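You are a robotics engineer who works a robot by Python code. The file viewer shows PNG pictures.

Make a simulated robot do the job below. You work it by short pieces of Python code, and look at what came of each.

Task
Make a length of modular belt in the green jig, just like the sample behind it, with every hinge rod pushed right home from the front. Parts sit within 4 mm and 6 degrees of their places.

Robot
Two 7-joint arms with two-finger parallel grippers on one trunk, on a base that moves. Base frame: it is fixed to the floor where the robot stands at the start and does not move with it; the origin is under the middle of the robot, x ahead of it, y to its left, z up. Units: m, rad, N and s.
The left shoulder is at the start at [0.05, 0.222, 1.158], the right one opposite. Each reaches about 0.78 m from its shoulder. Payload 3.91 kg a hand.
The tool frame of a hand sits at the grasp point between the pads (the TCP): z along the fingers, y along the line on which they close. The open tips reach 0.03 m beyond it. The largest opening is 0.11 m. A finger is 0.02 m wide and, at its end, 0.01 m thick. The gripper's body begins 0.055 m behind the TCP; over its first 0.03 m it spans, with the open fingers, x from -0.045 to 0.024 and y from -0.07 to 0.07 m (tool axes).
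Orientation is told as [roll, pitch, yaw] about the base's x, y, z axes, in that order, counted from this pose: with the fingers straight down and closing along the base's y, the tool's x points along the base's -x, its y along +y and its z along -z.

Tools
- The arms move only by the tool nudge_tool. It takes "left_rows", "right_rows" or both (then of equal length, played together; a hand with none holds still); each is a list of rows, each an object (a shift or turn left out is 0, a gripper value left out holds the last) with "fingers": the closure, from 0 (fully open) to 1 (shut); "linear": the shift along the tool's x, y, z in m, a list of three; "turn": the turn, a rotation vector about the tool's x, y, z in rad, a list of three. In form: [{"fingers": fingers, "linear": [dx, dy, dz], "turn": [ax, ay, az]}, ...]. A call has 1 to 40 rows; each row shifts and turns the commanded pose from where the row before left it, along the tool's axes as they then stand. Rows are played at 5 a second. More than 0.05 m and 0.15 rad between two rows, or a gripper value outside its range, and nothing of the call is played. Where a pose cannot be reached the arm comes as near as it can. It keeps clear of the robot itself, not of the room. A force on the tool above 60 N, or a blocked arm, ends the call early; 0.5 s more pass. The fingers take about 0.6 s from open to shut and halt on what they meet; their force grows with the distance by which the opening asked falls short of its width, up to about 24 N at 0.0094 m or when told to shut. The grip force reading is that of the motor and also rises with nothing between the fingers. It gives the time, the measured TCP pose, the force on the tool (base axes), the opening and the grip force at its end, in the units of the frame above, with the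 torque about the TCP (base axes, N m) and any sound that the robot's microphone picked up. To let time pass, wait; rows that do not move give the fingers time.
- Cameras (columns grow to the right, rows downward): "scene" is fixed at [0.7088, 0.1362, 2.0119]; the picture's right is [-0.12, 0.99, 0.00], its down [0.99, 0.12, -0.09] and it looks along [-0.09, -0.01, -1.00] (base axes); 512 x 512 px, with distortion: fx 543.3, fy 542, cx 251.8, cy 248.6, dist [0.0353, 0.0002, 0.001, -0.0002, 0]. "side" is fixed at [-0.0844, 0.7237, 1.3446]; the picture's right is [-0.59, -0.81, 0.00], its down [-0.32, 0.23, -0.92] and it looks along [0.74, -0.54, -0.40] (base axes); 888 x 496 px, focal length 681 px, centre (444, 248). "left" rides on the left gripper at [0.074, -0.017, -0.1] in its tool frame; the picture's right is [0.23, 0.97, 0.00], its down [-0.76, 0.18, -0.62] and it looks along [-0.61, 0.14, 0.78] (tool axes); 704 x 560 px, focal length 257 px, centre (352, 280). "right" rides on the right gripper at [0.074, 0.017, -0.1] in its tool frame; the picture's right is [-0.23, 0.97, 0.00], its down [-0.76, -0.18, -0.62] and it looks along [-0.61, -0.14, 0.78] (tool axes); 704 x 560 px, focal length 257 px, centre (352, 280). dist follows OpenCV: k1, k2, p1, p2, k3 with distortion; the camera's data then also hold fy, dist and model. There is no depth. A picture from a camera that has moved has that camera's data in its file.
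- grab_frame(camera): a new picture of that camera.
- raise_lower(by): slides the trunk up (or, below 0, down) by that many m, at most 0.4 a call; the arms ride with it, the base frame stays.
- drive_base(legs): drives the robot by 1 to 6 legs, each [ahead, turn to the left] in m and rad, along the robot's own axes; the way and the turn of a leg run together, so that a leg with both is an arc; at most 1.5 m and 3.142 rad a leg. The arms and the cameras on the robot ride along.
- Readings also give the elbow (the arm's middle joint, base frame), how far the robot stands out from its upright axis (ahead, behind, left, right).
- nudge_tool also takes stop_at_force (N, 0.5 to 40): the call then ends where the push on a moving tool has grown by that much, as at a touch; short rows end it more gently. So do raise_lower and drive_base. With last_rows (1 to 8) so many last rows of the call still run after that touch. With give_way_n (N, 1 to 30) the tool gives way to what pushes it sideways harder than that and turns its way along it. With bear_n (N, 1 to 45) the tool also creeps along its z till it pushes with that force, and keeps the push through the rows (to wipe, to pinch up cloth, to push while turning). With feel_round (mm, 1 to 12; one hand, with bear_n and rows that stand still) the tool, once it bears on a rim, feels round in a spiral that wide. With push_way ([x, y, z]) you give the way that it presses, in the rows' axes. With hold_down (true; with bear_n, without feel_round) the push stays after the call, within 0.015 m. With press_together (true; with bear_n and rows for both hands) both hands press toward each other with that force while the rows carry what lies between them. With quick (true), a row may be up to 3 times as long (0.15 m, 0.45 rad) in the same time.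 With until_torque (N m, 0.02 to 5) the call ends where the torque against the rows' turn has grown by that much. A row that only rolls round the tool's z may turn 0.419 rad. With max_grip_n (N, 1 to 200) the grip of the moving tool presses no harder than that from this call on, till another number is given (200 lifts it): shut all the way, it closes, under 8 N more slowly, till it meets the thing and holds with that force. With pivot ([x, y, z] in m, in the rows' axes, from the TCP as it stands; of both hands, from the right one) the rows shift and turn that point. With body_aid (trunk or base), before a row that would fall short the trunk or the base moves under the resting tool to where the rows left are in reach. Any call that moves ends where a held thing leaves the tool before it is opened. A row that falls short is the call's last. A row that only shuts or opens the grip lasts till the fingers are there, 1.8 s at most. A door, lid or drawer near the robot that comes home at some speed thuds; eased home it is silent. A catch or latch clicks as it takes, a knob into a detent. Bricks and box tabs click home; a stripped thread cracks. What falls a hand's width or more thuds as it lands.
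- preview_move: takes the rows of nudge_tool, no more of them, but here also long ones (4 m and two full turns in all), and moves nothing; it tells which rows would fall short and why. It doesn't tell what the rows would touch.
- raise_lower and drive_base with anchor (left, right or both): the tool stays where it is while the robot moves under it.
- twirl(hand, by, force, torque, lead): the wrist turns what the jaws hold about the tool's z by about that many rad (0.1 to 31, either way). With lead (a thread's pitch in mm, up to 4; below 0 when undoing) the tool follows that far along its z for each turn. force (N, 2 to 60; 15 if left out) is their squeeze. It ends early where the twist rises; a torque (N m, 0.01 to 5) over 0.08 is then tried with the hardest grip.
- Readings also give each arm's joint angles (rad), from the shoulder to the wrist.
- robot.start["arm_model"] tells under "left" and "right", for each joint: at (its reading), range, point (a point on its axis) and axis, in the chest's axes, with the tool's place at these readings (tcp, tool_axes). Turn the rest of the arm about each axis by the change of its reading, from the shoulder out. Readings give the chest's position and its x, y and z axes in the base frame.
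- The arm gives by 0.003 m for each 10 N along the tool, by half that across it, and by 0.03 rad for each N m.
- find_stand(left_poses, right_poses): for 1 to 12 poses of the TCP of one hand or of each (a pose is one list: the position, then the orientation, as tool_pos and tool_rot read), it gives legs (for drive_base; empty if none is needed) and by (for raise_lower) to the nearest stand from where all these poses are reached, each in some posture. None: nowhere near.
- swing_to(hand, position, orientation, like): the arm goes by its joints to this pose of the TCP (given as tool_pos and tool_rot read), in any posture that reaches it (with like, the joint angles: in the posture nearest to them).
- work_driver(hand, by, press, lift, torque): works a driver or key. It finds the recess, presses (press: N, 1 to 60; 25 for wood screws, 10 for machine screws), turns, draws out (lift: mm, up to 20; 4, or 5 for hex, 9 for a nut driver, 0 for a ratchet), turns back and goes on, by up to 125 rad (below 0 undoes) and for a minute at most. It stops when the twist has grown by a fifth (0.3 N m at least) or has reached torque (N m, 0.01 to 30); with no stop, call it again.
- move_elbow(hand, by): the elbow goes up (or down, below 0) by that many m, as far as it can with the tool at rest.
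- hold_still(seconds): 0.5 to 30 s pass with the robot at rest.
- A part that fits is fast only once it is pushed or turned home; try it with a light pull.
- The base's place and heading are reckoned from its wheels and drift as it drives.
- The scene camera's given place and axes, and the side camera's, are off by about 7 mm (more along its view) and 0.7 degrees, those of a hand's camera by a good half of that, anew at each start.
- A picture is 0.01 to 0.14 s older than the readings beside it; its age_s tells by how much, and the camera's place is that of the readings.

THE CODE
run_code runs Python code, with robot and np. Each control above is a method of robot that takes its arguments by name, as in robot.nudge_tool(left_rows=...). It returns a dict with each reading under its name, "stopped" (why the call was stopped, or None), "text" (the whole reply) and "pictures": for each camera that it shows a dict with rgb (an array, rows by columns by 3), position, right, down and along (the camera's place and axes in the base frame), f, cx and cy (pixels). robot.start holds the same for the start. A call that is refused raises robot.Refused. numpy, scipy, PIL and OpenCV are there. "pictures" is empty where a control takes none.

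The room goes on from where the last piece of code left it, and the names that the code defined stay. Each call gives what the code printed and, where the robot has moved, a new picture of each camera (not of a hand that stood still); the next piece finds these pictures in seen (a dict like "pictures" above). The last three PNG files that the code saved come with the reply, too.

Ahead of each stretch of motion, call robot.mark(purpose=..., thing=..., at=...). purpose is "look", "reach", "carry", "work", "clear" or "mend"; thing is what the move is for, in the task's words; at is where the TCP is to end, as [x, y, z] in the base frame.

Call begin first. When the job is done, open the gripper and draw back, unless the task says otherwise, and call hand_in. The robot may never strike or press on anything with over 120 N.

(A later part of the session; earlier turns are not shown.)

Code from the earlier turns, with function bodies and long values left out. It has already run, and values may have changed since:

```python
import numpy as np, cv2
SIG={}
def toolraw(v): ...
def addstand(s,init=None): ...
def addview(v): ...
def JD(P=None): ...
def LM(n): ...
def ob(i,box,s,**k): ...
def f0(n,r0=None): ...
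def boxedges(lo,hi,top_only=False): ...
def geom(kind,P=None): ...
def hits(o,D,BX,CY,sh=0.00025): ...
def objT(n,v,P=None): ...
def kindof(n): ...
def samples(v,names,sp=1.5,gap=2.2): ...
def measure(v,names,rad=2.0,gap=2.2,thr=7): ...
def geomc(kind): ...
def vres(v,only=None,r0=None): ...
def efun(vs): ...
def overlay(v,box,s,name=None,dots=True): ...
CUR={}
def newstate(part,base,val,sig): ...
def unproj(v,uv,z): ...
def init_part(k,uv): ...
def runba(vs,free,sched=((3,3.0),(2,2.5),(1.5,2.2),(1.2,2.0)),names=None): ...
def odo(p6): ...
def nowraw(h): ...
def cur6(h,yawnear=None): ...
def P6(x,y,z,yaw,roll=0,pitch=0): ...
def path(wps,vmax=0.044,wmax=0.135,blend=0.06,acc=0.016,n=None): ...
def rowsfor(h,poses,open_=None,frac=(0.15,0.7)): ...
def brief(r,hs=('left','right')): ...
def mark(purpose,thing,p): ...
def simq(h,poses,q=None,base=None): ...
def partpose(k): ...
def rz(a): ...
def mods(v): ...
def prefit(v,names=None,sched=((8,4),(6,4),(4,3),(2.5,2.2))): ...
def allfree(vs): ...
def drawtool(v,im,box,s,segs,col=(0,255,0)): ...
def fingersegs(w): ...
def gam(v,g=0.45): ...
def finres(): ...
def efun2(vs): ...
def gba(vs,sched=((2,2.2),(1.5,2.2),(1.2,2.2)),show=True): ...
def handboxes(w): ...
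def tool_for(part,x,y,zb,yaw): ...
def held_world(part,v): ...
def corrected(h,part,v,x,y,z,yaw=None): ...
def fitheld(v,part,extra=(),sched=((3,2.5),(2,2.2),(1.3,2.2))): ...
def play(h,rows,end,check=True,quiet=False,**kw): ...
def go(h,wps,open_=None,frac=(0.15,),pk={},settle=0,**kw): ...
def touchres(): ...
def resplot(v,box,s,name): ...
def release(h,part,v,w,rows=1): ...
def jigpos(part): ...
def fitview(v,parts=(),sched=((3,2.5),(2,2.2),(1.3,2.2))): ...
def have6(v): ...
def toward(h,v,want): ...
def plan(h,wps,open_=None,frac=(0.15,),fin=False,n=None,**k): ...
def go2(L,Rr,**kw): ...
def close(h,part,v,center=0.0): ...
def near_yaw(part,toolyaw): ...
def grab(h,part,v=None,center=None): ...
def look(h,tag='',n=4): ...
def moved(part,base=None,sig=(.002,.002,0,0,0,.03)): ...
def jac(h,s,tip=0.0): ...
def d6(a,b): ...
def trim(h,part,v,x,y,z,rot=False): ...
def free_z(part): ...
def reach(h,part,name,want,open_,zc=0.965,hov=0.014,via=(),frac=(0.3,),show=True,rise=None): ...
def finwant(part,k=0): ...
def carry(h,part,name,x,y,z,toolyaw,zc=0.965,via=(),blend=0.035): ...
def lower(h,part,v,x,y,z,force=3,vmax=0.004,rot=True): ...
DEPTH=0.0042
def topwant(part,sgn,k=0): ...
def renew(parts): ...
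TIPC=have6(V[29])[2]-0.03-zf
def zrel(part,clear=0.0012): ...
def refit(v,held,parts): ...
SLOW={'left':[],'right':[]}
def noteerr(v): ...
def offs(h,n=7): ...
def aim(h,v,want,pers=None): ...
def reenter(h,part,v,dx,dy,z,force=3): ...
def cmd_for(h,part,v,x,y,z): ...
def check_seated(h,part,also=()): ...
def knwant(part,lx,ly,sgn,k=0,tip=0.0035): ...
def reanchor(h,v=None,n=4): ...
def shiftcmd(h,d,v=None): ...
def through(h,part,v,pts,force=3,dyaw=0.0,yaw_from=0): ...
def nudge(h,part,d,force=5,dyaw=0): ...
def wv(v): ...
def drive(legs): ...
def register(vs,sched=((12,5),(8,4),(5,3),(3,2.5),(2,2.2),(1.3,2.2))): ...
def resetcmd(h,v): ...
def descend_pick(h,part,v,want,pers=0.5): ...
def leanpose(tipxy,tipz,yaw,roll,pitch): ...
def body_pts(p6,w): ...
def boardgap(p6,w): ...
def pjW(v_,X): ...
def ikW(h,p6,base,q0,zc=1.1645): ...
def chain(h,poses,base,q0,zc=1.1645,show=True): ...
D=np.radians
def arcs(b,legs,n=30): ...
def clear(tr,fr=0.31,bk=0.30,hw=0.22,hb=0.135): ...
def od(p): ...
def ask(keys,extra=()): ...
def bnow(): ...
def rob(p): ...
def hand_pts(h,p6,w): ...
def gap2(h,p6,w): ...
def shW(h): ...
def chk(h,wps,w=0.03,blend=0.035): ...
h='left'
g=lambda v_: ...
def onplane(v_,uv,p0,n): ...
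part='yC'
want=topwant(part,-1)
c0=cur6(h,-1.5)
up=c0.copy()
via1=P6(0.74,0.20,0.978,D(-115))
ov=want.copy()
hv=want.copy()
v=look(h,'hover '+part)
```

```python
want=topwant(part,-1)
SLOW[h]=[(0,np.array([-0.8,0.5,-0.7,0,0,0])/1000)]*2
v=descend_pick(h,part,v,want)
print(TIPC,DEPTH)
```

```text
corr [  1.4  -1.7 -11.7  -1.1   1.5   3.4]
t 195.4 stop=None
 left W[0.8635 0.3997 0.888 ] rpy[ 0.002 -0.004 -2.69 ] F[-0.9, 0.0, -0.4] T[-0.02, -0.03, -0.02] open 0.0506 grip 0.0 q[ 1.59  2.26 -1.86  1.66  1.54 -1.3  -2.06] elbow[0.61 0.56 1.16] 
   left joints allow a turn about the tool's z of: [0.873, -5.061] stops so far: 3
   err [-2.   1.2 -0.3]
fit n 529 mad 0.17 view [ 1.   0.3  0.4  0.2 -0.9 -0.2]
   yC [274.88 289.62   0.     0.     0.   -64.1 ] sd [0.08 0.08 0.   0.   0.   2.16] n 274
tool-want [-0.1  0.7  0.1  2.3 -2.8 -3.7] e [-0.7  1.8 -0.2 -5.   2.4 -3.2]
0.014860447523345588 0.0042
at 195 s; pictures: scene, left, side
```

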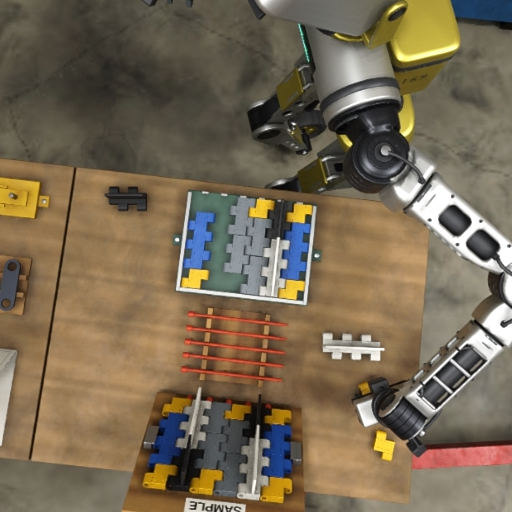

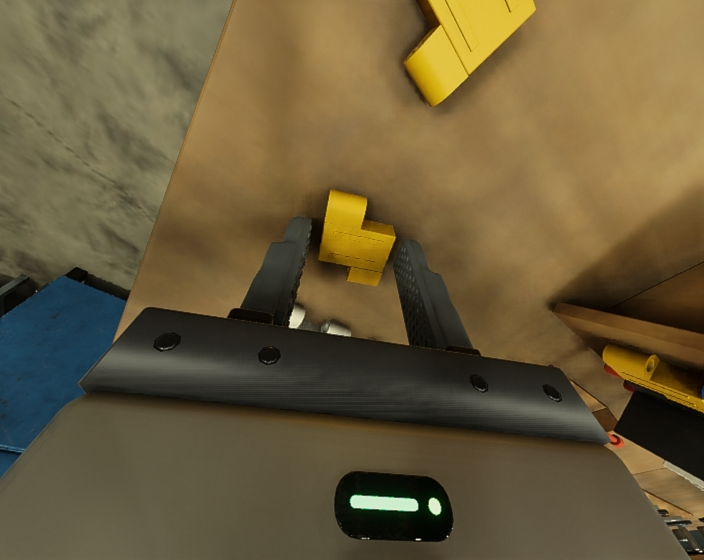

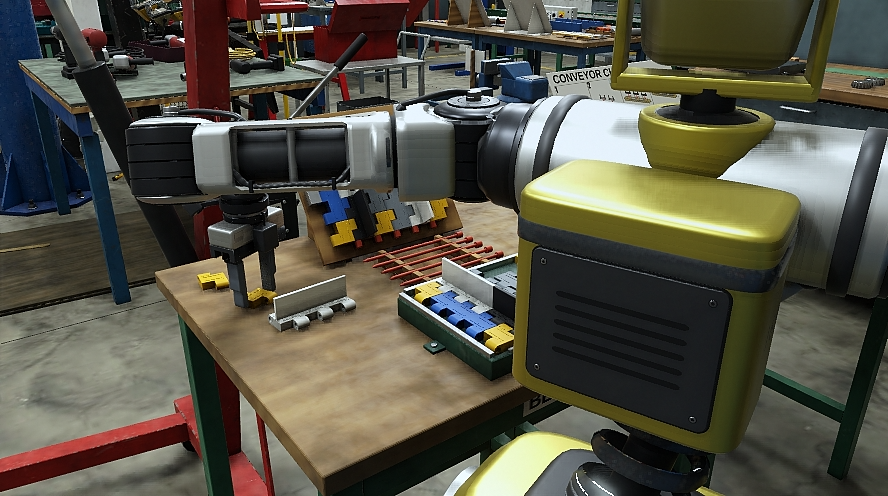

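```python
r=close(h,part,v,center=0.0); assert 0.035<r[h+'_opening']<0.041
SLOW[h]=[(0,np.array([-0.8,-0.2,-0.5,0,0,0])/1000)]*3
v=carry(h,part,'yellow module',0.0765,-0.0215,0.0185,-np.pi/2,zc=0.985,via=[P6(0.745,0.20,0.985,D(-115))])
refit(v,part,['gB','gD'])
print(zrel(part))
overlay(v,(100,0,600,360),2.2,'a.png')
```

```text
t 196.3 stop=None
 left W[0.8635 0.3995 0.8879] rpy[ 0.001 -0.003 -2.683] F[0.3, 0.3, 0.1] T[-0.05, 0.0, 0.0] open 0.0380 grip 24.1 q[ 1.59  2.26 -1.86  1.66  1.54 -1.3  -2.05] elbow[0.61 0.56 1.16] 
   left joints allow a turn about the tool's z of: [0.873, -5.061] stops so far: 3
held [  -0.     0.   -39.2    2.8    2.3 1570.8]
t 200.0 stop=None
 left W[0.6651 0.0874 0.9354] rpy[-0.001 -0.007 -1.572] F[-0.3, -0.2, 0.4] T[0.02, 0.01, -0.02] open 0.0380 grip 24.0 q[ 1.31  1.5  -1.43  2.22  1.48 -1.48  0.38] elbow[0.74 0.38 1.15] 
   left joints allow a turn about the tool's z of: [3.316, -2.618] stops so far: 3
   err [-2.  -1.5 -1.7]
fit n 2572 mad 0.22 view [0.6 1.1 0.  1.5 1.4 2.8] held [  -0.3    0.1  -38.9    1.2    2.3 1565.4] 
  at [ 75.5 -21.1  18.5  -4.6   5.2  -4.1]
  e [-1.7  0.1 -0.8 -3.   5.2  1.3]
fit n 2523 mad 0.20 view [0.6 1.1 0.  1.3 1.2 2.5] held [  -0.3    0.1  -38.9    1.1    2.3 1565.5] 
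  at [ 75.5 -21.1  18.5  -4.9   5.   -4.3]
{'gB': [19.36, -18.84, 0.05], 'gD': [59.66, 20.64, -0.1]}
0.007138556285120418
at 200 s; pictures: scene, left, side, a.png
```

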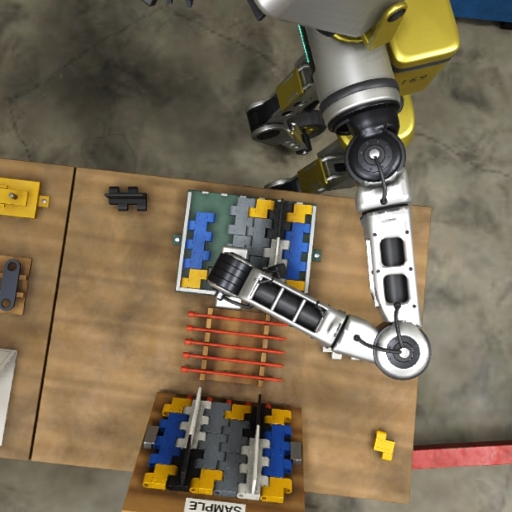

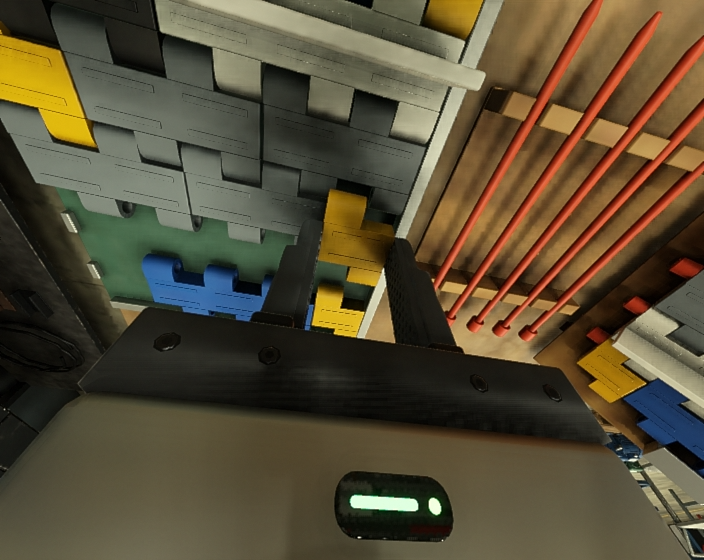

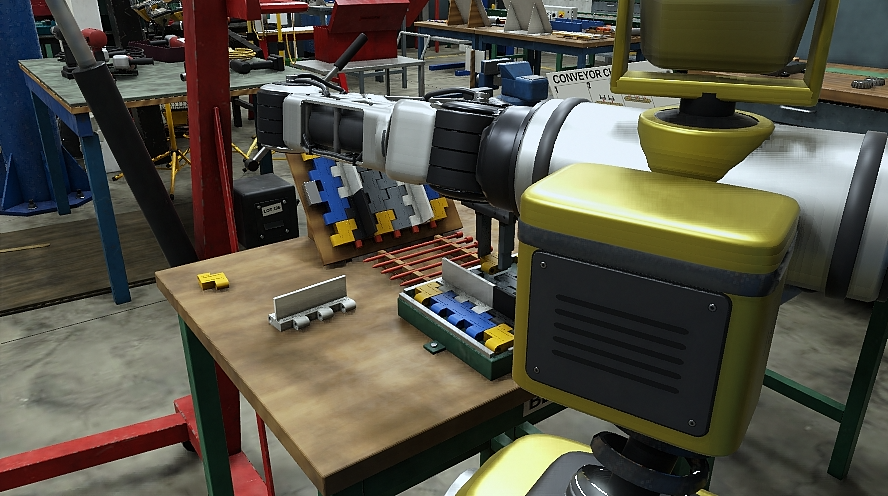

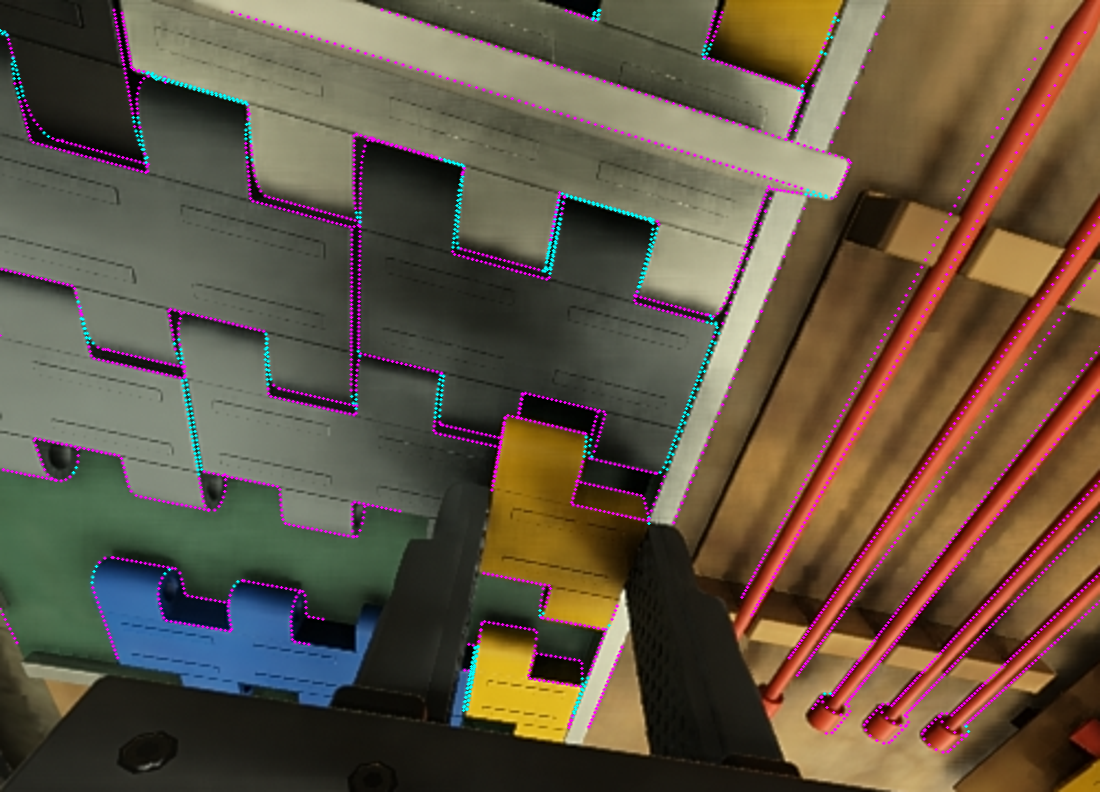

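```python
SLOW[h]=[(0,np.array([-1.3,0.0,-0.6,0,0,0])/1000)]*2
v=through(h,part,v,[(78.6,-20.9,17),(79.6,-20.9,15.6),(79.6,-20.9,14.7)],force=3)
```

```text
first step [ 2.7  0.3 -1.7]
t 201.0 stop=None
 left W[0.67   0.0874 0.9315] rpy[-0.001 -0.007 -1.572] F[-0.2, -0.3, -0.6] T[0.04, -0.01, -0.03] open 0.0380 grip 23.8 q[ 1.3   1.5  -1.44  2.21  1.47 -1.46  0.36] elbow[0.74 0.38 1.15] 
   left joints allow a turn about the tool's z of: [3.316, -2.618] stops so far: 3
   err [-0.9 -1.7 -1.6]
fit n 2413 mad 0.20 view [0.  1.2 0.3 1.3 1.4 3.1] held [  -0.3    0.   -38.9    0.8    2.5 1564.9] 
  at [ 80.3 -21.3  14.9  -5.4   5.1  -4.1]
  e [-0.6 -0.4 -0.5 -3.4  5.   1.8]
at 201 s; pictures: scene, left, side
```

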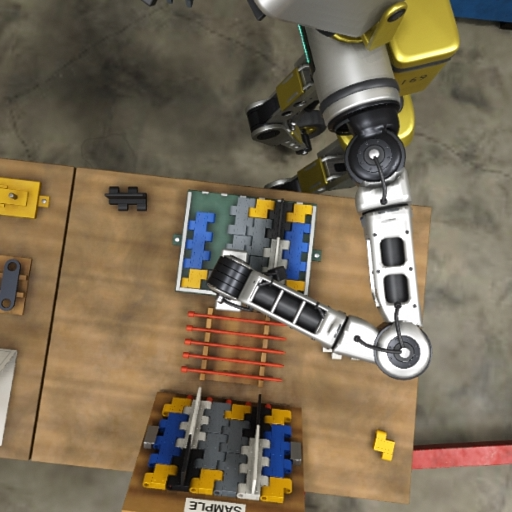

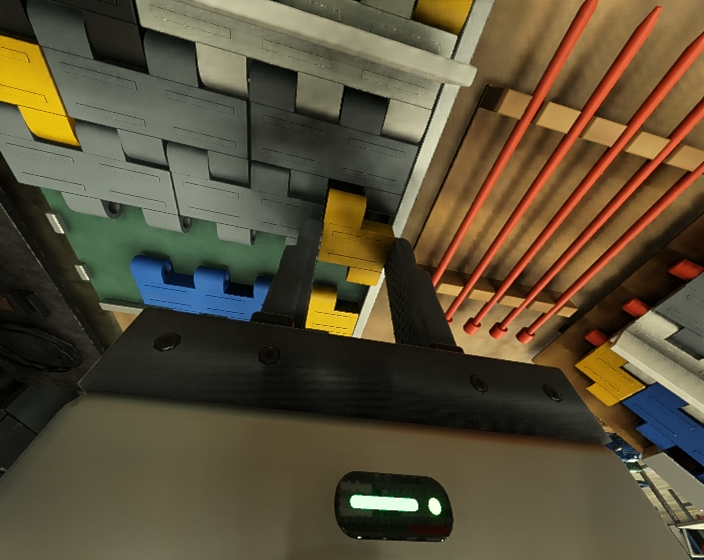

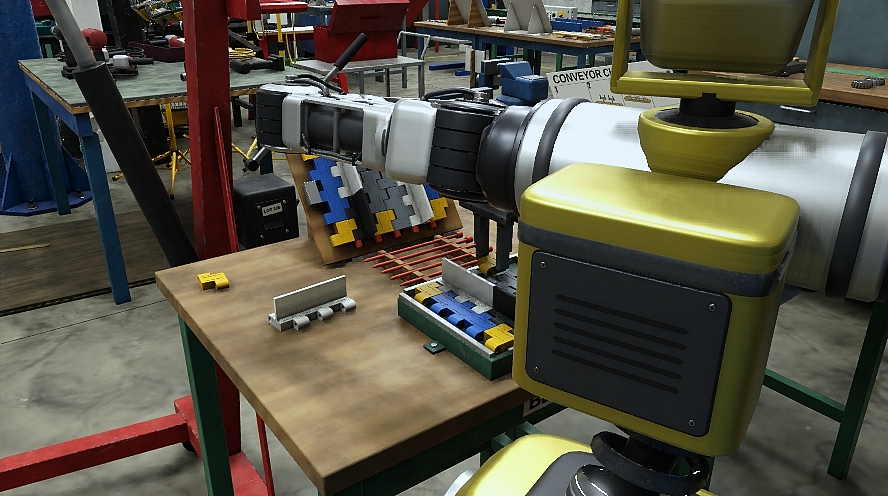

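```python
SLOW[h]=[(0,np.array([-0.6,-0.3,-0.5,0,0,0])/1000)]*2
z0=zrel(part)*1000-0.2
v=through(h,part,v,[(79.6,-21.1,z) for z in (14.0,12.9,11.5,9.5,7.8)]+[(79.7,-20.0,z0),(79.7,-19.1,z0)],force=3)
refit(v,part,['gB','gD'])
overlay(v,(200,100,480,340),3.5,'a.png')
```

```text
first step [-0.7  0.1 -0.8]
t 202.7 stop=None
 left W[0.6702 0.0908 0.9258] rpy[-0.001 -0.009 -1.572] F[-0.1, -0.2, 0.3] T[-0.03, -0.01, 0.02] open 0.0380 grip 24.3 q[ 1.28  1.51 -1.44  2.21  1.46 -1.44  0.36] elbow[0.74 0.38 1.15] 
   left joints allow a turn about the tool's z of: [3.316, -2.618] stops so far: 3
   err [-0.2 -0.4  0.6]
fit n 2434 mad 0.22 view [0.4 0.2 0.1 2.6 1.2 2.5] held [  -0.1    0.1  -39.1    0.7    3.3 1569.4] 
  at [ 80.7 -19.3   7.7  -5.8   5.9   0.3]
  e [ 0.3 -0.3  0.4 -3.7  5.   1.8]
fit n 2479 mad 0.21 view [0.4 0.2 0.1 2.6 1.5 2.5] held [  -0.1    0.1  -39.1    0.7    3.3 1569.1] 
  at [ 80.7 -19.3   7.7  -5.9   6.2   0. ]
{'gB': [19.45, -18.81, 0.08], 'gD': [60.13, 20.59, 0.02]}
at 203 s; pictures: scene, left, side, a.png
```

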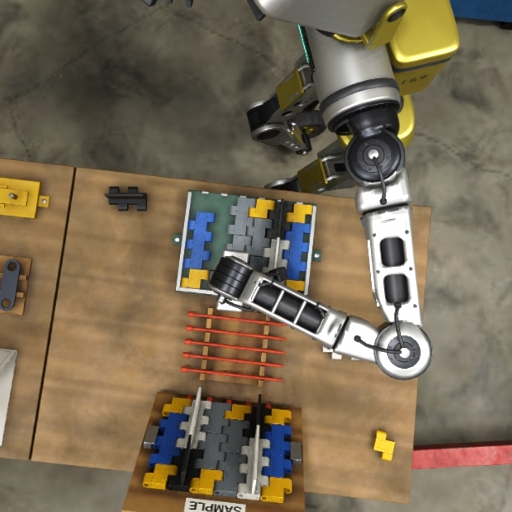

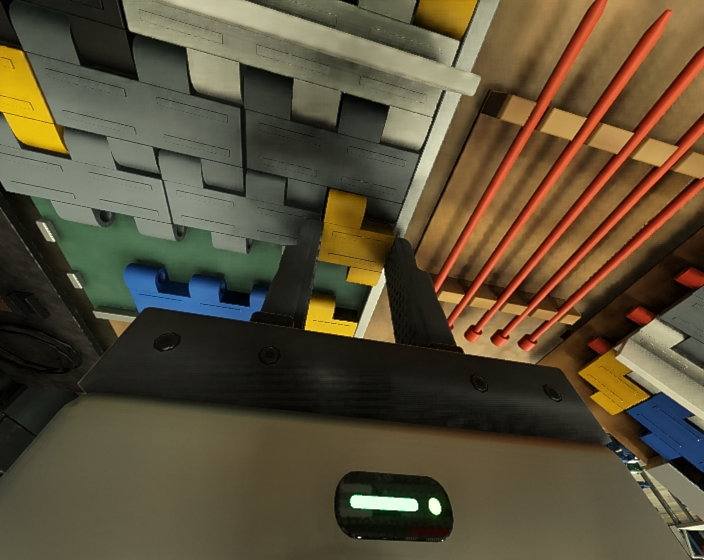

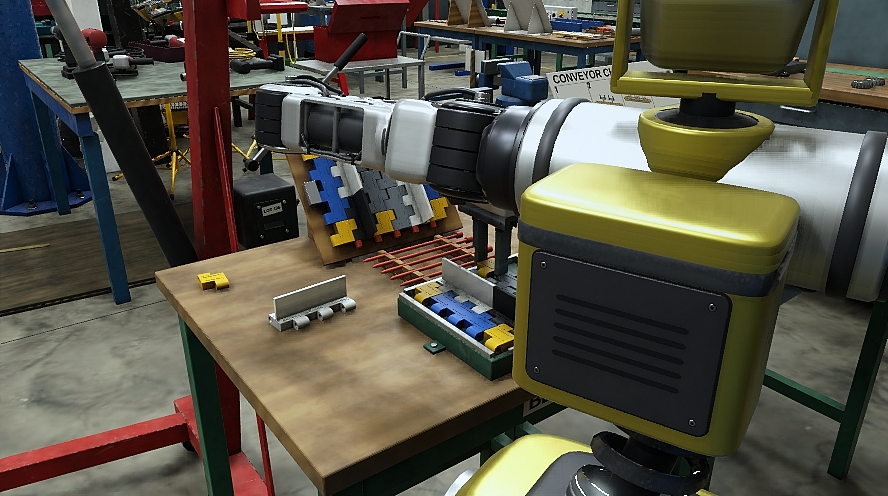

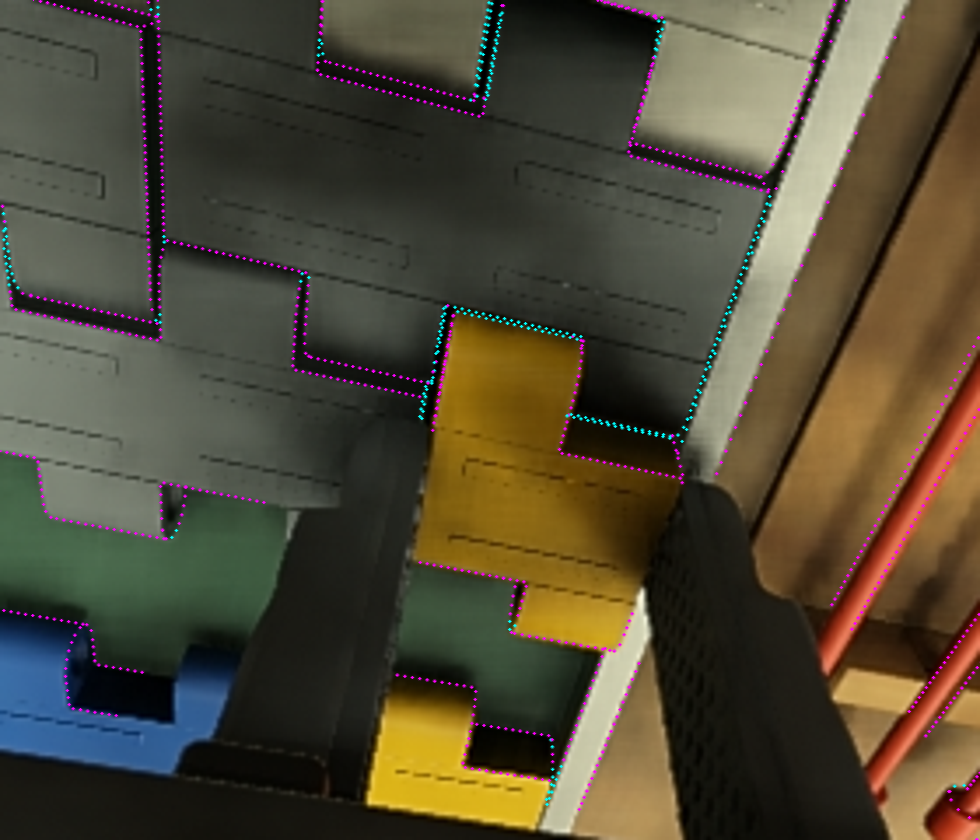

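```python
mark('clear','yellow module',cur6(h))
release(h,part,v,0.046)
v=check_seated(h,part,['gB','gD'])
overlay(v,(200,100,480,340),3.5,'a.png')
```

```text
t 203.3 stop=None
 left W[0.6702 0.0907 0.9259] rpy[ 0.001 -0.009 -1.572] F[0.5, -0.2, -0.8] T[0.01, -0.01, 0.0] open 0.0461 grip 0.0 q[ 1.28  1.51 -1.44  2.21  1.46 -1.44  0.36] elbow[0.74 0.38 1.15] 
   left joints allow a turn about the tool's z of: [3.316, -2.618] stops so far: 3
fit n 2678 mad 0.22 view [0.4 0.7 0.2 2.4 2.  2.7]
   yC [ 78.77 -19.96   0.     0.     0.    -0.6 ] sd [0.05 0.06 0.   0.   0.   3.01] n 131
fit n 2647 mad 0.21 view [0.4 0.7 0.2 2.2 2.  2.6]
   yC [ 79.07 -20.63  -0.98  -0.49  -0.31  -0.49] sd [0.14 0.36 0.51 7.31 9.37 4.83] n 123
fit n 2629 mad 0.22 view [0.4 0.7 0.2 2.2 1.9 2.6]
   yC [ 78.75 -19.97   0.     0.     0.    -0.63] sd [0.06 0.07 0.   0.   0.   3.1 ] n 136
   gB [ 19.39 -18.82   0.     0.     0.     0.05] sd [0.05 0.04 0.   0.   0.   1.47] n 190
   gD [60.07 20.61  0.    0.    0.   -0.01] sd [0.04 0.03 0.   0.   0.   0.92] n 354
at 203 s; pictures: scene, left, side, a.png
```

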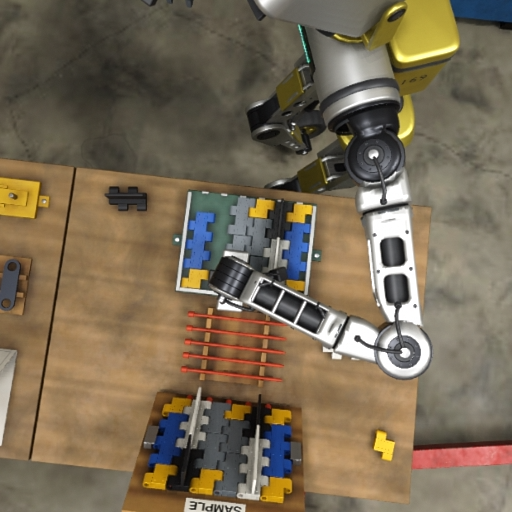

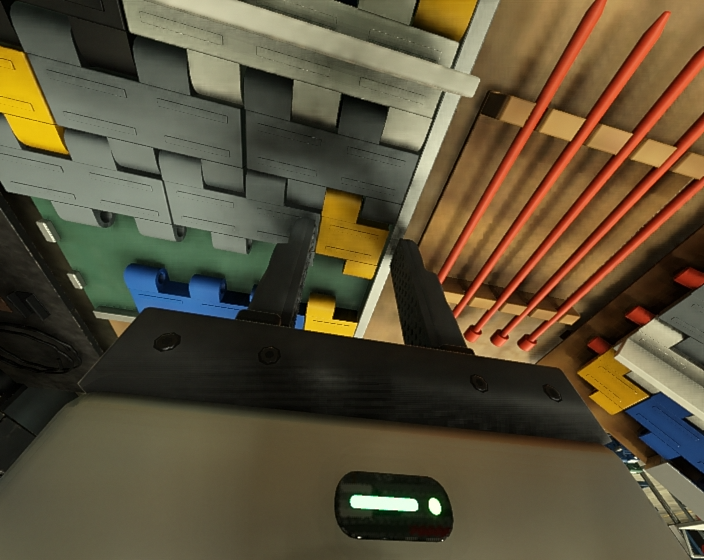

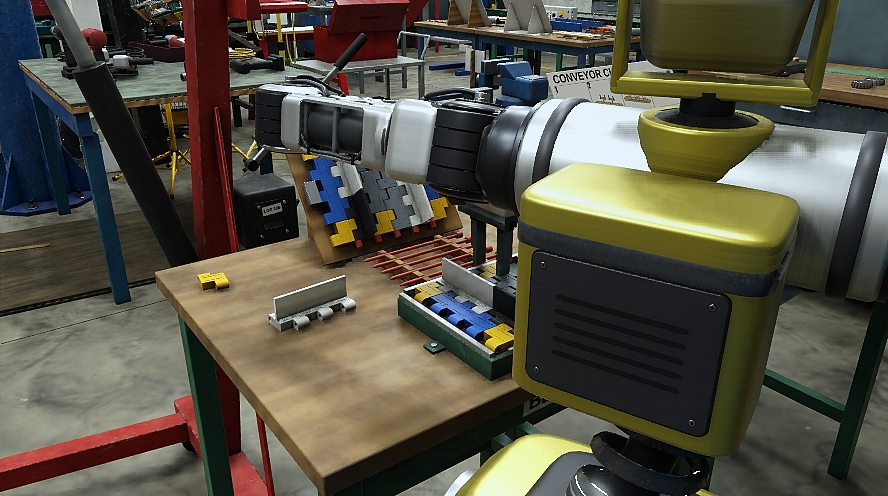

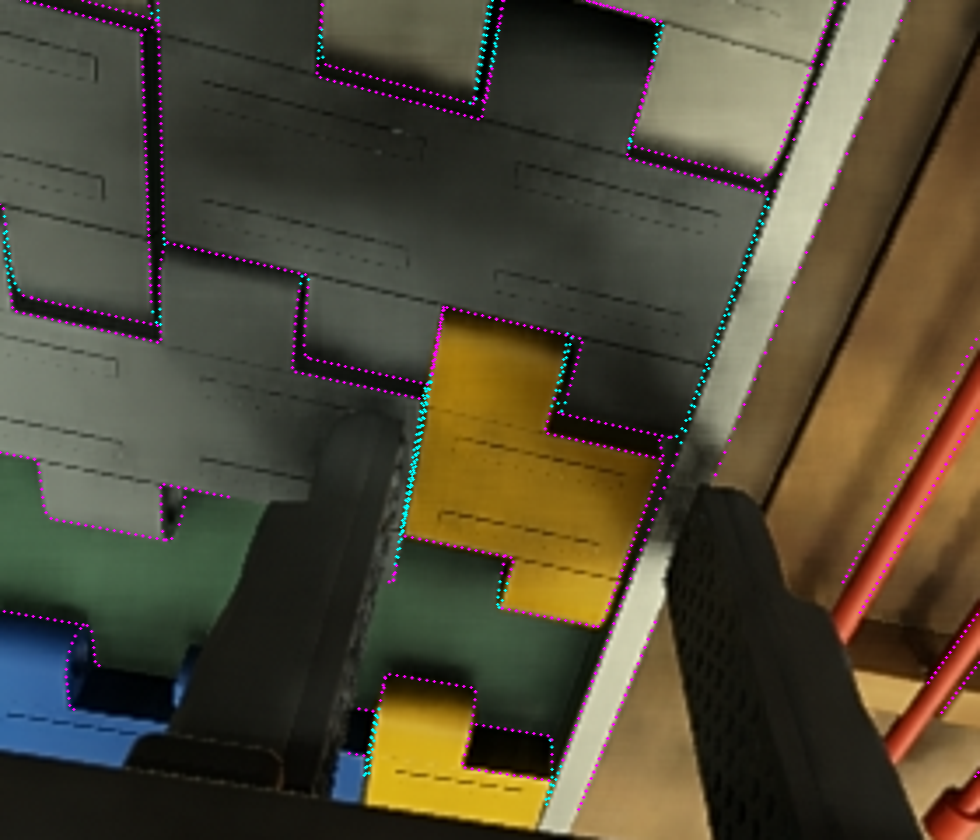

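```python
part='yD'; want=knwant(part,-0.010,0.0247,-1,tip=0.007); print(want)
c0=cur6(h,-1.5); up=c0.copy(); up[2]=0.978
via1=P6(0.76,0.21,0.98,D(-60)); ov=want.copy(); ov[2]=0.945; hv=want.copy(); hv[2]+=0.013
chk(h,[up,via1,ov,hv],0.04)
mark('reach','yellow module',want)
r=go(h,[up,via1,ov,hv],open_=0.029,frac=(0.3,),pk=dict(blend=0.035,fin=True))
v=look(h,'hover '+part); print(prefit(v,sched=((8,4),(5,3),(3,2.5))))
fitview(v,['yD']); print('e',(noteerr(v)*1000).round(1))
overlay(v,(0,0,704,400),1.6,'a.png')
```

```text
[ 0.9387  0.4257  0.8858  0.      0.     -0.1251]
rows 15 wd 0.289..0.495 board gap 0.075
t 207.2 stop=None
 left W[0.936  0.4251 0.8999] rpy[-0.     0.002 -0.127] F[0.5, 0.5, -0.2] T[0.01, 0.01, -0.01] open 0.0291 grip 0.0 q[ 1.5   2.08 -1.81  1.26  1.7  -1.3   0.26] elbow[0.66 0.52 1.17] 
   left joints allow a turn about the tool's z of: [3.142, -2.793] stops so far: 3
   err [-2.7 -0.7  1. ]
[ 0.0011  0.0009 -0.0013 -0.0041  0.0021  0.0001]
fit n 95 mad 0.19 view [ 0.   0.  -0.6 -0.1  0.3  0. ]
   yD [374.02 321.77   0.     0.     0.    82.39] sd [0.57 0.51 0.   0.   0.   4.92] n 95
e [-2.3 -0.6 -0.3 -0.3  3.  -1.9]
at 207 s; pictures: scene, left, side, a.png
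```

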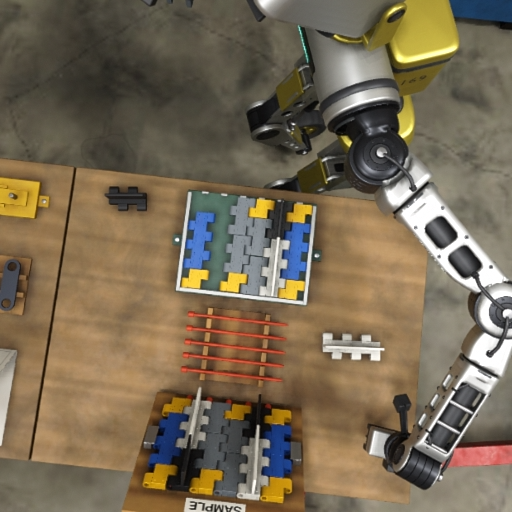

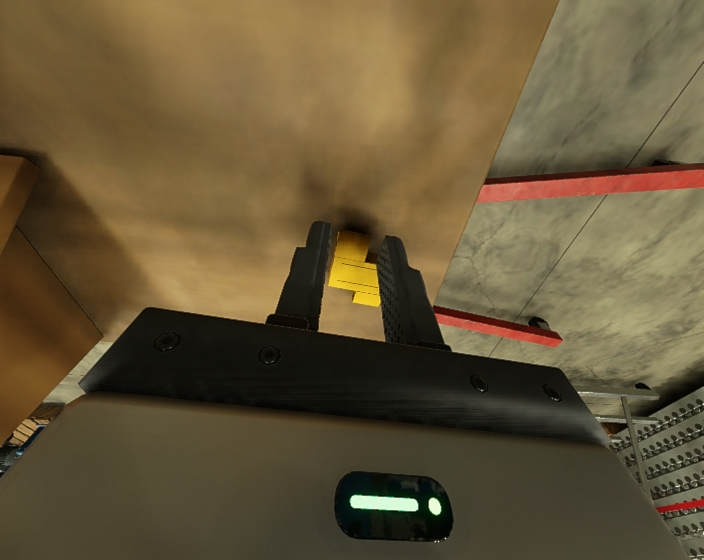

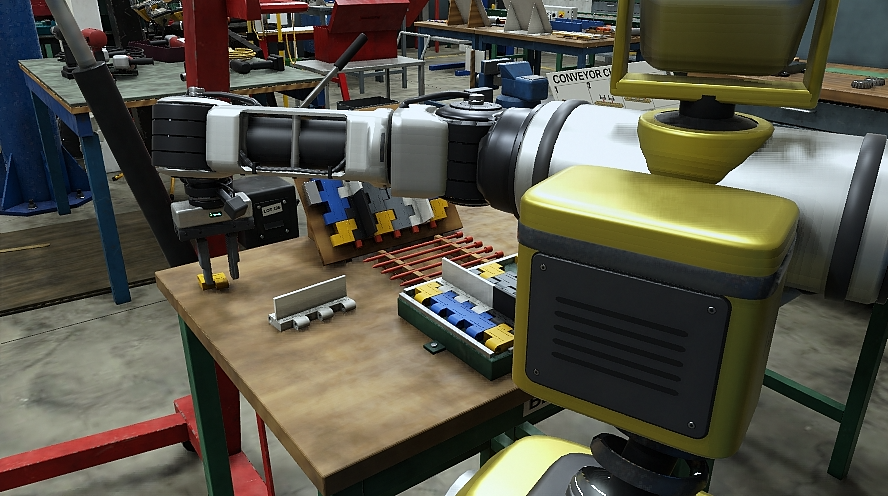

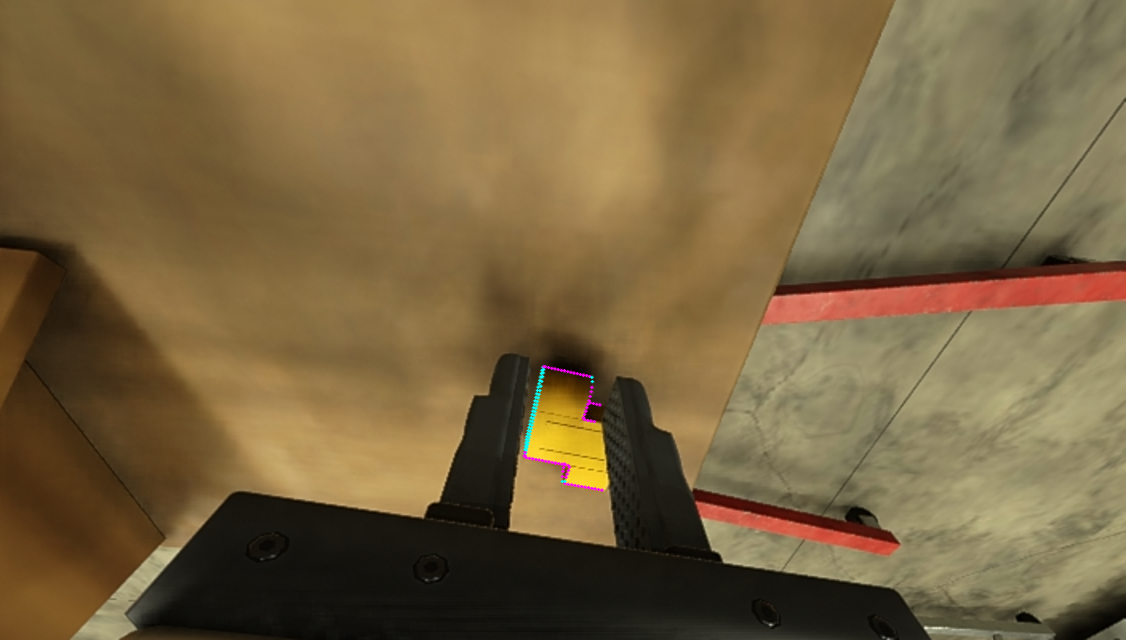

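```python
want=knwant(part,-0.010,0.0247,-1,tip=0.007)
SLOW[h]=[(0,np.array([-1.5,-0.2,-0.7,0,0,0])/1000)]*2
v=descend_pick(h,part,v,want)
d=have6(v)-want; assert abs(d[:3]).max()<0.0025
r=close(h,part,v,center=0.010); assert 0.016<r[h+'_opening']<0.021
SLOW[h]=[(0,np.array([-0.5,-0.2,-0.5,0,0,0])/1000)]*3
v=carry(h,part,'yellow module',-0.0803,-0.0997,0.0175,-np.pi/2,zc=0.98,via=[P6(0.73,0.16,0.985,D(-50))])
refit(v,part,['bB','gA','yF'])
overlay(v,(100,0,600,360),2.2,'a.png')
```

```text
corr [  1.4  -0.2 -12.5   0.3  -1.5  -5.7]
t 208.4 stop=None
 left W[0.9383 0.4251 0.8867] rpy[-0.002  0.002 -0.127] F[-0.1, -0.2, 0.0] T[0.03, -0.03, -0.02] open 0.0291 grip 0.1 q[ 1.52  2.06 -1.86  1.23  1.71 -1.27  0.25] elbow[0.66 0.52 1.16] 
   left joints allow a turn about the tool's z of: [3.142, -2.793] stops so far: 3
   err [-1.8 -0.5  0.4]
fit n 95 mad 0.16 view [-0.   0.  -0.6 -0.1  0.3  0. ]
   yD [374.29 321.49   0.     0.     0.    82.55] sd [0.56 0.51 0.   0.   0.   4.1 ] n 95
tool-want [ 0.7 -0.3  0.5 -2.6  2.7  5.3] e [-1.2 -0.7  0.1 -2.3  4.6  3.4]
t 208.9 stop=None
 left W[0.9387 0.4259 0.8865] rpy[-0.002  0.002 -0.127] F[-0.6, 0.1, 0.3] T[-0.02, 0.0, 0.0] open 0.0185 grip 24.4 q[ 1.52  2.06 -1.86  1.23  1.71 -1.27  0.24] elbow[0.66 0.52 1.16] 
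   left joints allow a turn about the tool's z of: [3.142, -2.793] stops so far: 3
held [  24.4   10.   -37.4   -2.7   -2.6 1570.8]
t 213.6 stop=None
 left W[0.4987 0.0345 0.9345] rpy[-0.003  0.004 -1.57 ] F[-0.2, -0.5, -0.4] T[0.03, -0.02, 0.01] open 0.0185 grip 24.2 q[ 1.36  0.92 -1.49  2.31  1.42 -1.59  1.04] elbow[0.73 0.21 1.12] 
   left joints allow a turn about the tool's z of: [4.014, -1.92] stops so far: 3
   err [-1.6 -0.4  0.1]
fit n 1907 mad 0.20 view [-0.1  0.1 -0.4  2.  -0.9  4.1] held [  24.3   10.1  -37.4   -3.8   -3.3 1566. ] 
  at [-81.2 -99.9  18.4   2.1  -0.1   0.1]
  e [-1.6 -0.7  0.4  3.2  0.6  4.8]
fit n 1898 mad 0.17 view [-0.2  0.1 -0.2  2.  -0.3  3.3] held [  24.3   10.1  -37.4   -3.6   -3.2 1566.5] 
  at [-81.3 -99.8  18.5   2.3   0.6  -0.2]
{'bB': [-0.15, -101.25, 0.16], 'gA': [-60.62, -19.15, -0.29], 'yF': [79.86, -99.89, 0.72]}
at 214 s; pictures: scene, left, side, a.png
```

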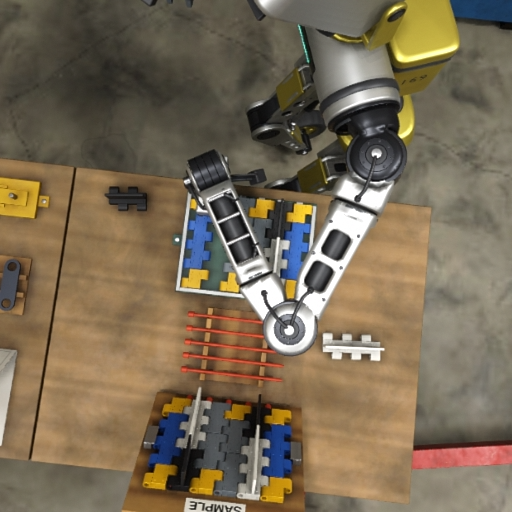

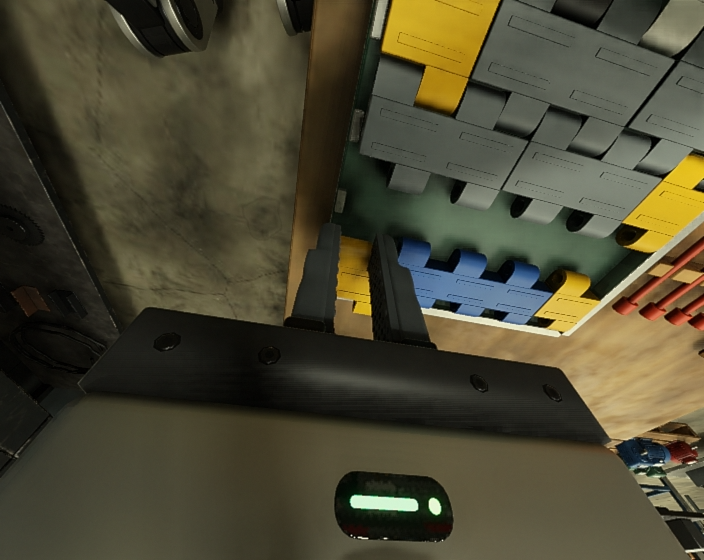

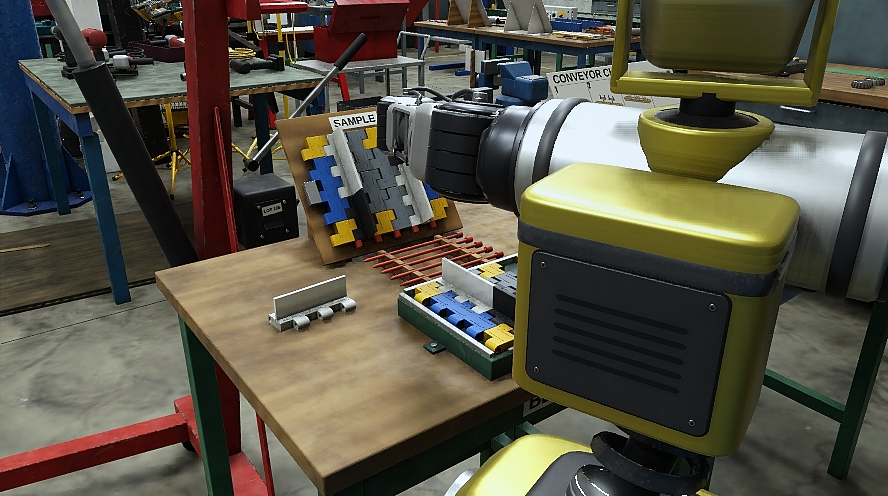

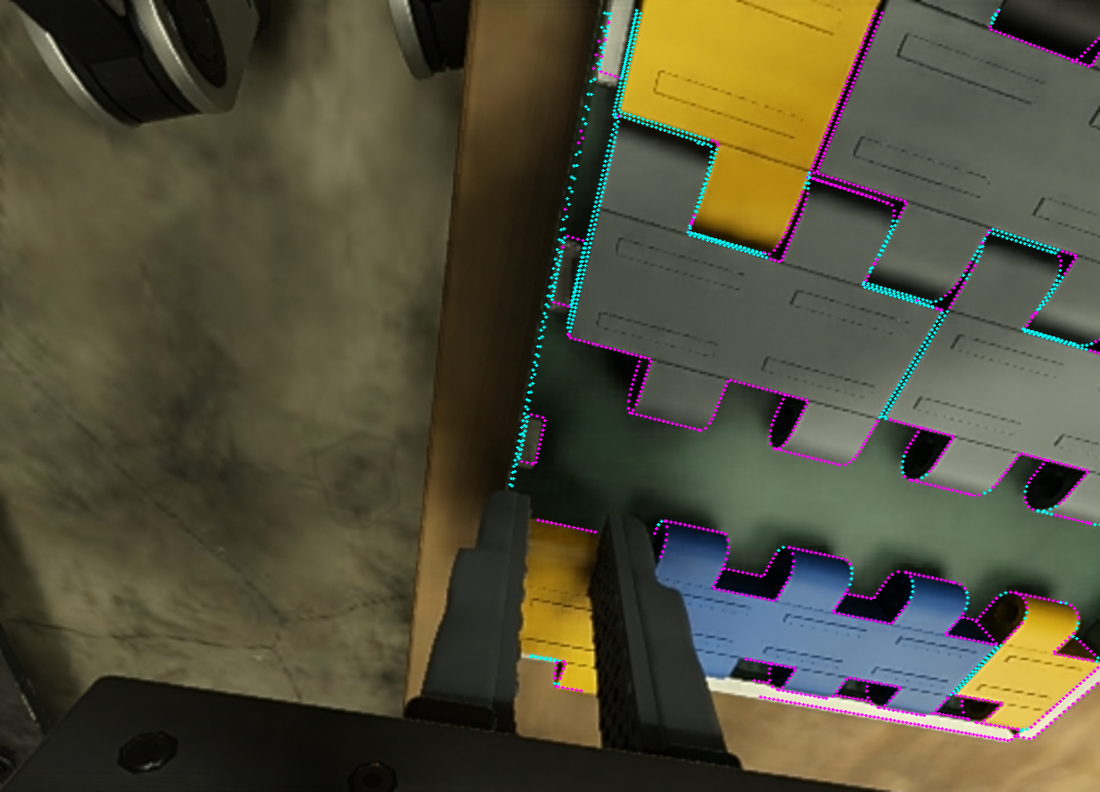

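```python
SLOW[h]=[(0,np.array([-1.2,-0.4,0.0,0,0,0])/1000)]*2
v=through(h,part,v,[(-80.0,-99.9,z) for z in (16.2,14.6,13,11,8,5.5,3.2,1.5)],force=3)
overlay(v,(250,130,520,340),3.8,'a.png')
```

```text
first step [ 0.9 -0.3 -1.8]
t 215.6 stop=None
 left W[0.4991 0.0339 0.9181] rpy[-0.003  0.004 -1.57 ] F[0.3, 0.2, -0.5] T[0.0, 0.01, -0.01] open 0.0185 grip 24.0 q[ 1.32  0.92 -1.51  2.3   1.37 -1.56  1.03] elbow[0.73 0.21 1.12] 
   left joints allow a turn about the tool's z of: [4.014, -1.92] stops so far: 3
   err [-2.  -0.7  0.2]
fit n 2054 mad 0.19 view [-0.2 -0.2  0.1  2.6 -0.2  3.8] held [  24.3   10.   -37.4   -3.1   -2.8 1568. ] 
  at [ -80.4 -100.5    2.     3.4    0.8    1.5]
  e [-1.5 -1.   0.5  3.8  0.9  4.3]
at 216 s; pictures: scene, left, side, a.png
```

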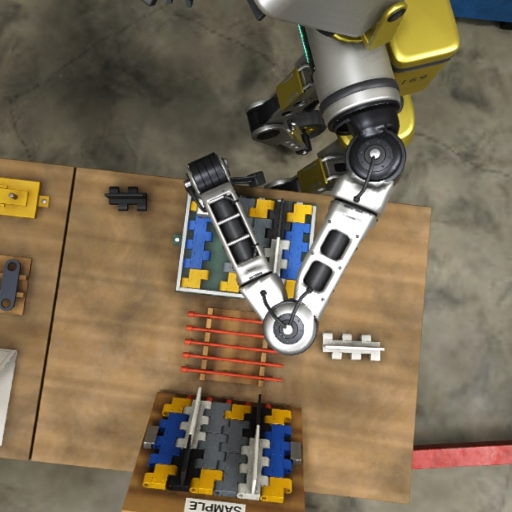

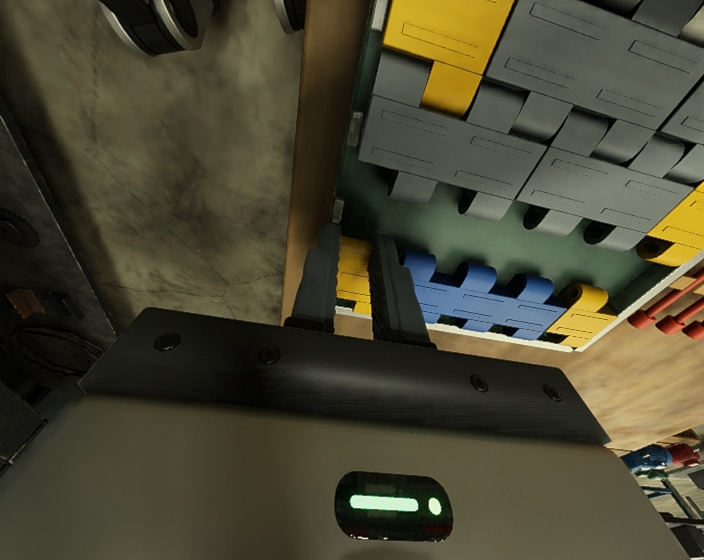

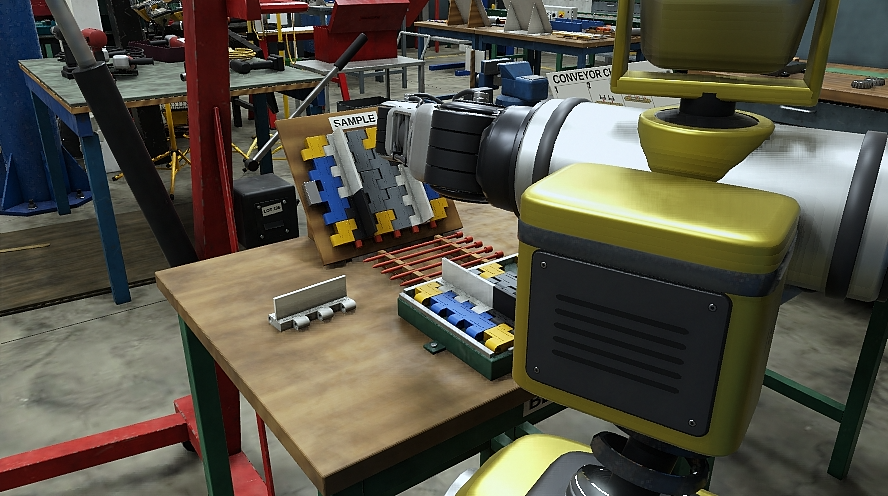

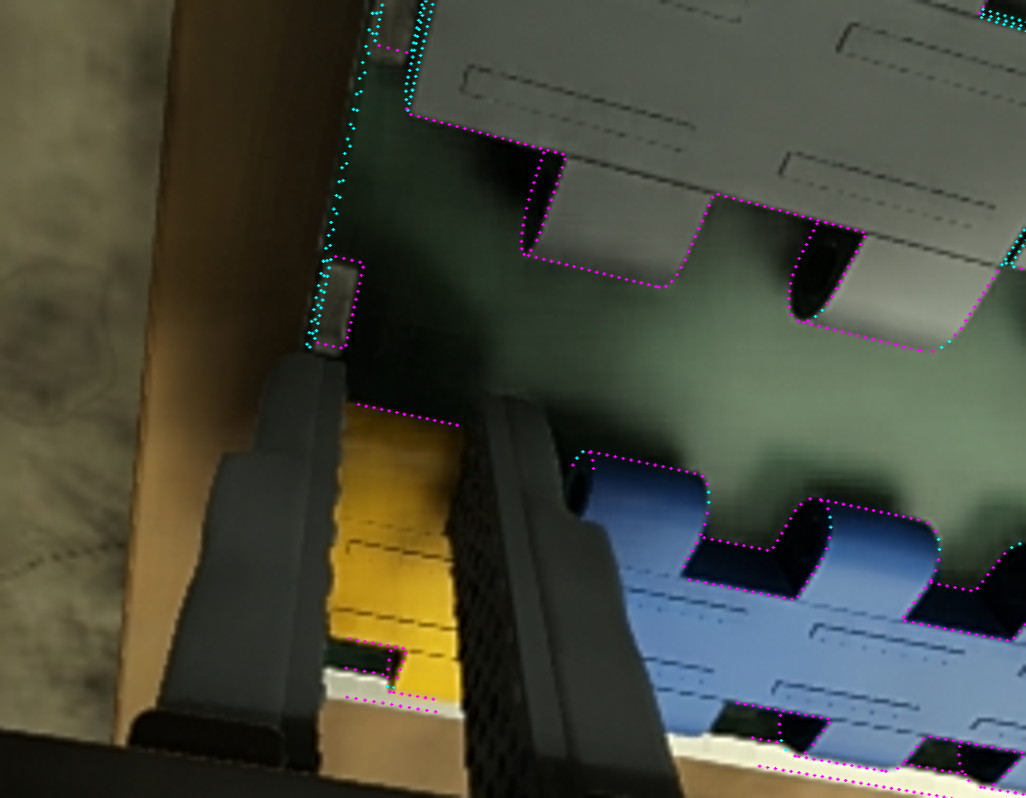

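```python
mark('clear','yellow module',cur6(h))
release(h,part,v,0.027)
v=check_seated(h,part,['bB'])
assert abs(jigpos(part)[0]+80.3)<1.2 and abs(jigpos(part)[1]+100.3)<1.5
part='kR'; want=finwant(part); print(want)
c0=cur6(h,-1.5); up=c0.copy(); up[2]=0.955
ov=want.copy(); ov[2]=0.958; hv=want.copy(); hv[2]+=0.036
chk(h,[up,ov,hv],0.03)
mark('reach','black module',want)
r=go(h,[up,ov,hv],pk=dict(blend=0.025,fin=True))
v=look(h,'hover '+part); print(prefit(v,sched=((8,4),(5,3),(3,2.5))))
SIG[CUR[part]][[0,1,5]]=[.004,.004,.1]
fitview(v,['kR']); print('e',(noteerr(v)*1000).round(1))
overlay(v,(150,0,560,360),2.6,'a.png')
```

```text
t 216.2 stop=None
 left W[0.4989 0.034  0.9181] rpy[-0.003  0.004 -1.57 ] F[-0.8, 0.5, -0.5] T[0.02, -0.04, 0.0] open 0.0264 grip 0.1 q[ 1.32  0.92 -1.51  2.3   1.37 -1.56  1.03] elbow[0.73 0.21 1.12] 
   left joints allow a turn about the tool's z of: [4.014, -1.92] stops so far: 3
fit n 2138 mad 0.21 view [-0.3 -0.1 -0.3  2.9 -0.5  3.6]
   yD [-79.88 -99.8    0.     0.     0.     0.8 ] sd [0.09 0.09 0.   0.   0.   4.25] n 90
fit n 2080 mad 0.20 view [-0.3 -0.1 -0.3  2.5 -0.3  3.6]
   yD [-80.07 -99.5    0.31   0.85   0.11   0.63] sd [ 0.22  0.62  0.74 12.17 12.64  5.58] n 88
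fit n 2079 mad 0.19 view [-0.3 -0.1 -0.3  2.6 -0.4  3.6]
   yD [-79.95 -99.86   0.     0.     0.     0.58] sd [0.1  0.1  0.   0.   0.   4.74] n 89
   bB [  -0.16 -101.2     0.      0.      0.      0.15] sd [0.07 0.06 0.   0.   0.   1.31] n 329
[ 0.5136 -0.1565  0.8982  0.      0.     -1.4577]
rows 8 wd 0.272..0.461 board gap 0.323
t 218.7 stop=None
 left W[ 0.5133 -0.156   0.9356] rpy[-0.001 -0.001 -1.459] F[-0.4, 0.5, 0.6] T[-0.02, -0.02, -0.03] open 0.0264 grip 0.0 q[ 1.43  0.49 -1.49  1.47  1.45 -1.57  0.74] elbow[0.66 0.1  1.13] 
   left joints allow a turn about the tool's z of: [3.665, -2.269] stops so far: 3
   err [-0.3  0.5  1.4]
[-0.0005  0.0007  0.0001 -0.0001 -0.005  -0.0007]
fit n 505 mad 0.17 view [-0.   0.5  0.4  0.7 -0.7  0.7]
   kR [ -76.17 -266.69    0.      0.      0.    -83.38] sd [0.5  0.16 0.   0.   0.   1.59] n 393
e [-0.3  1.2  2.1 -0.3  0.2 -1. ]
at 219 s; pictures: scene, left, side, a.png
```

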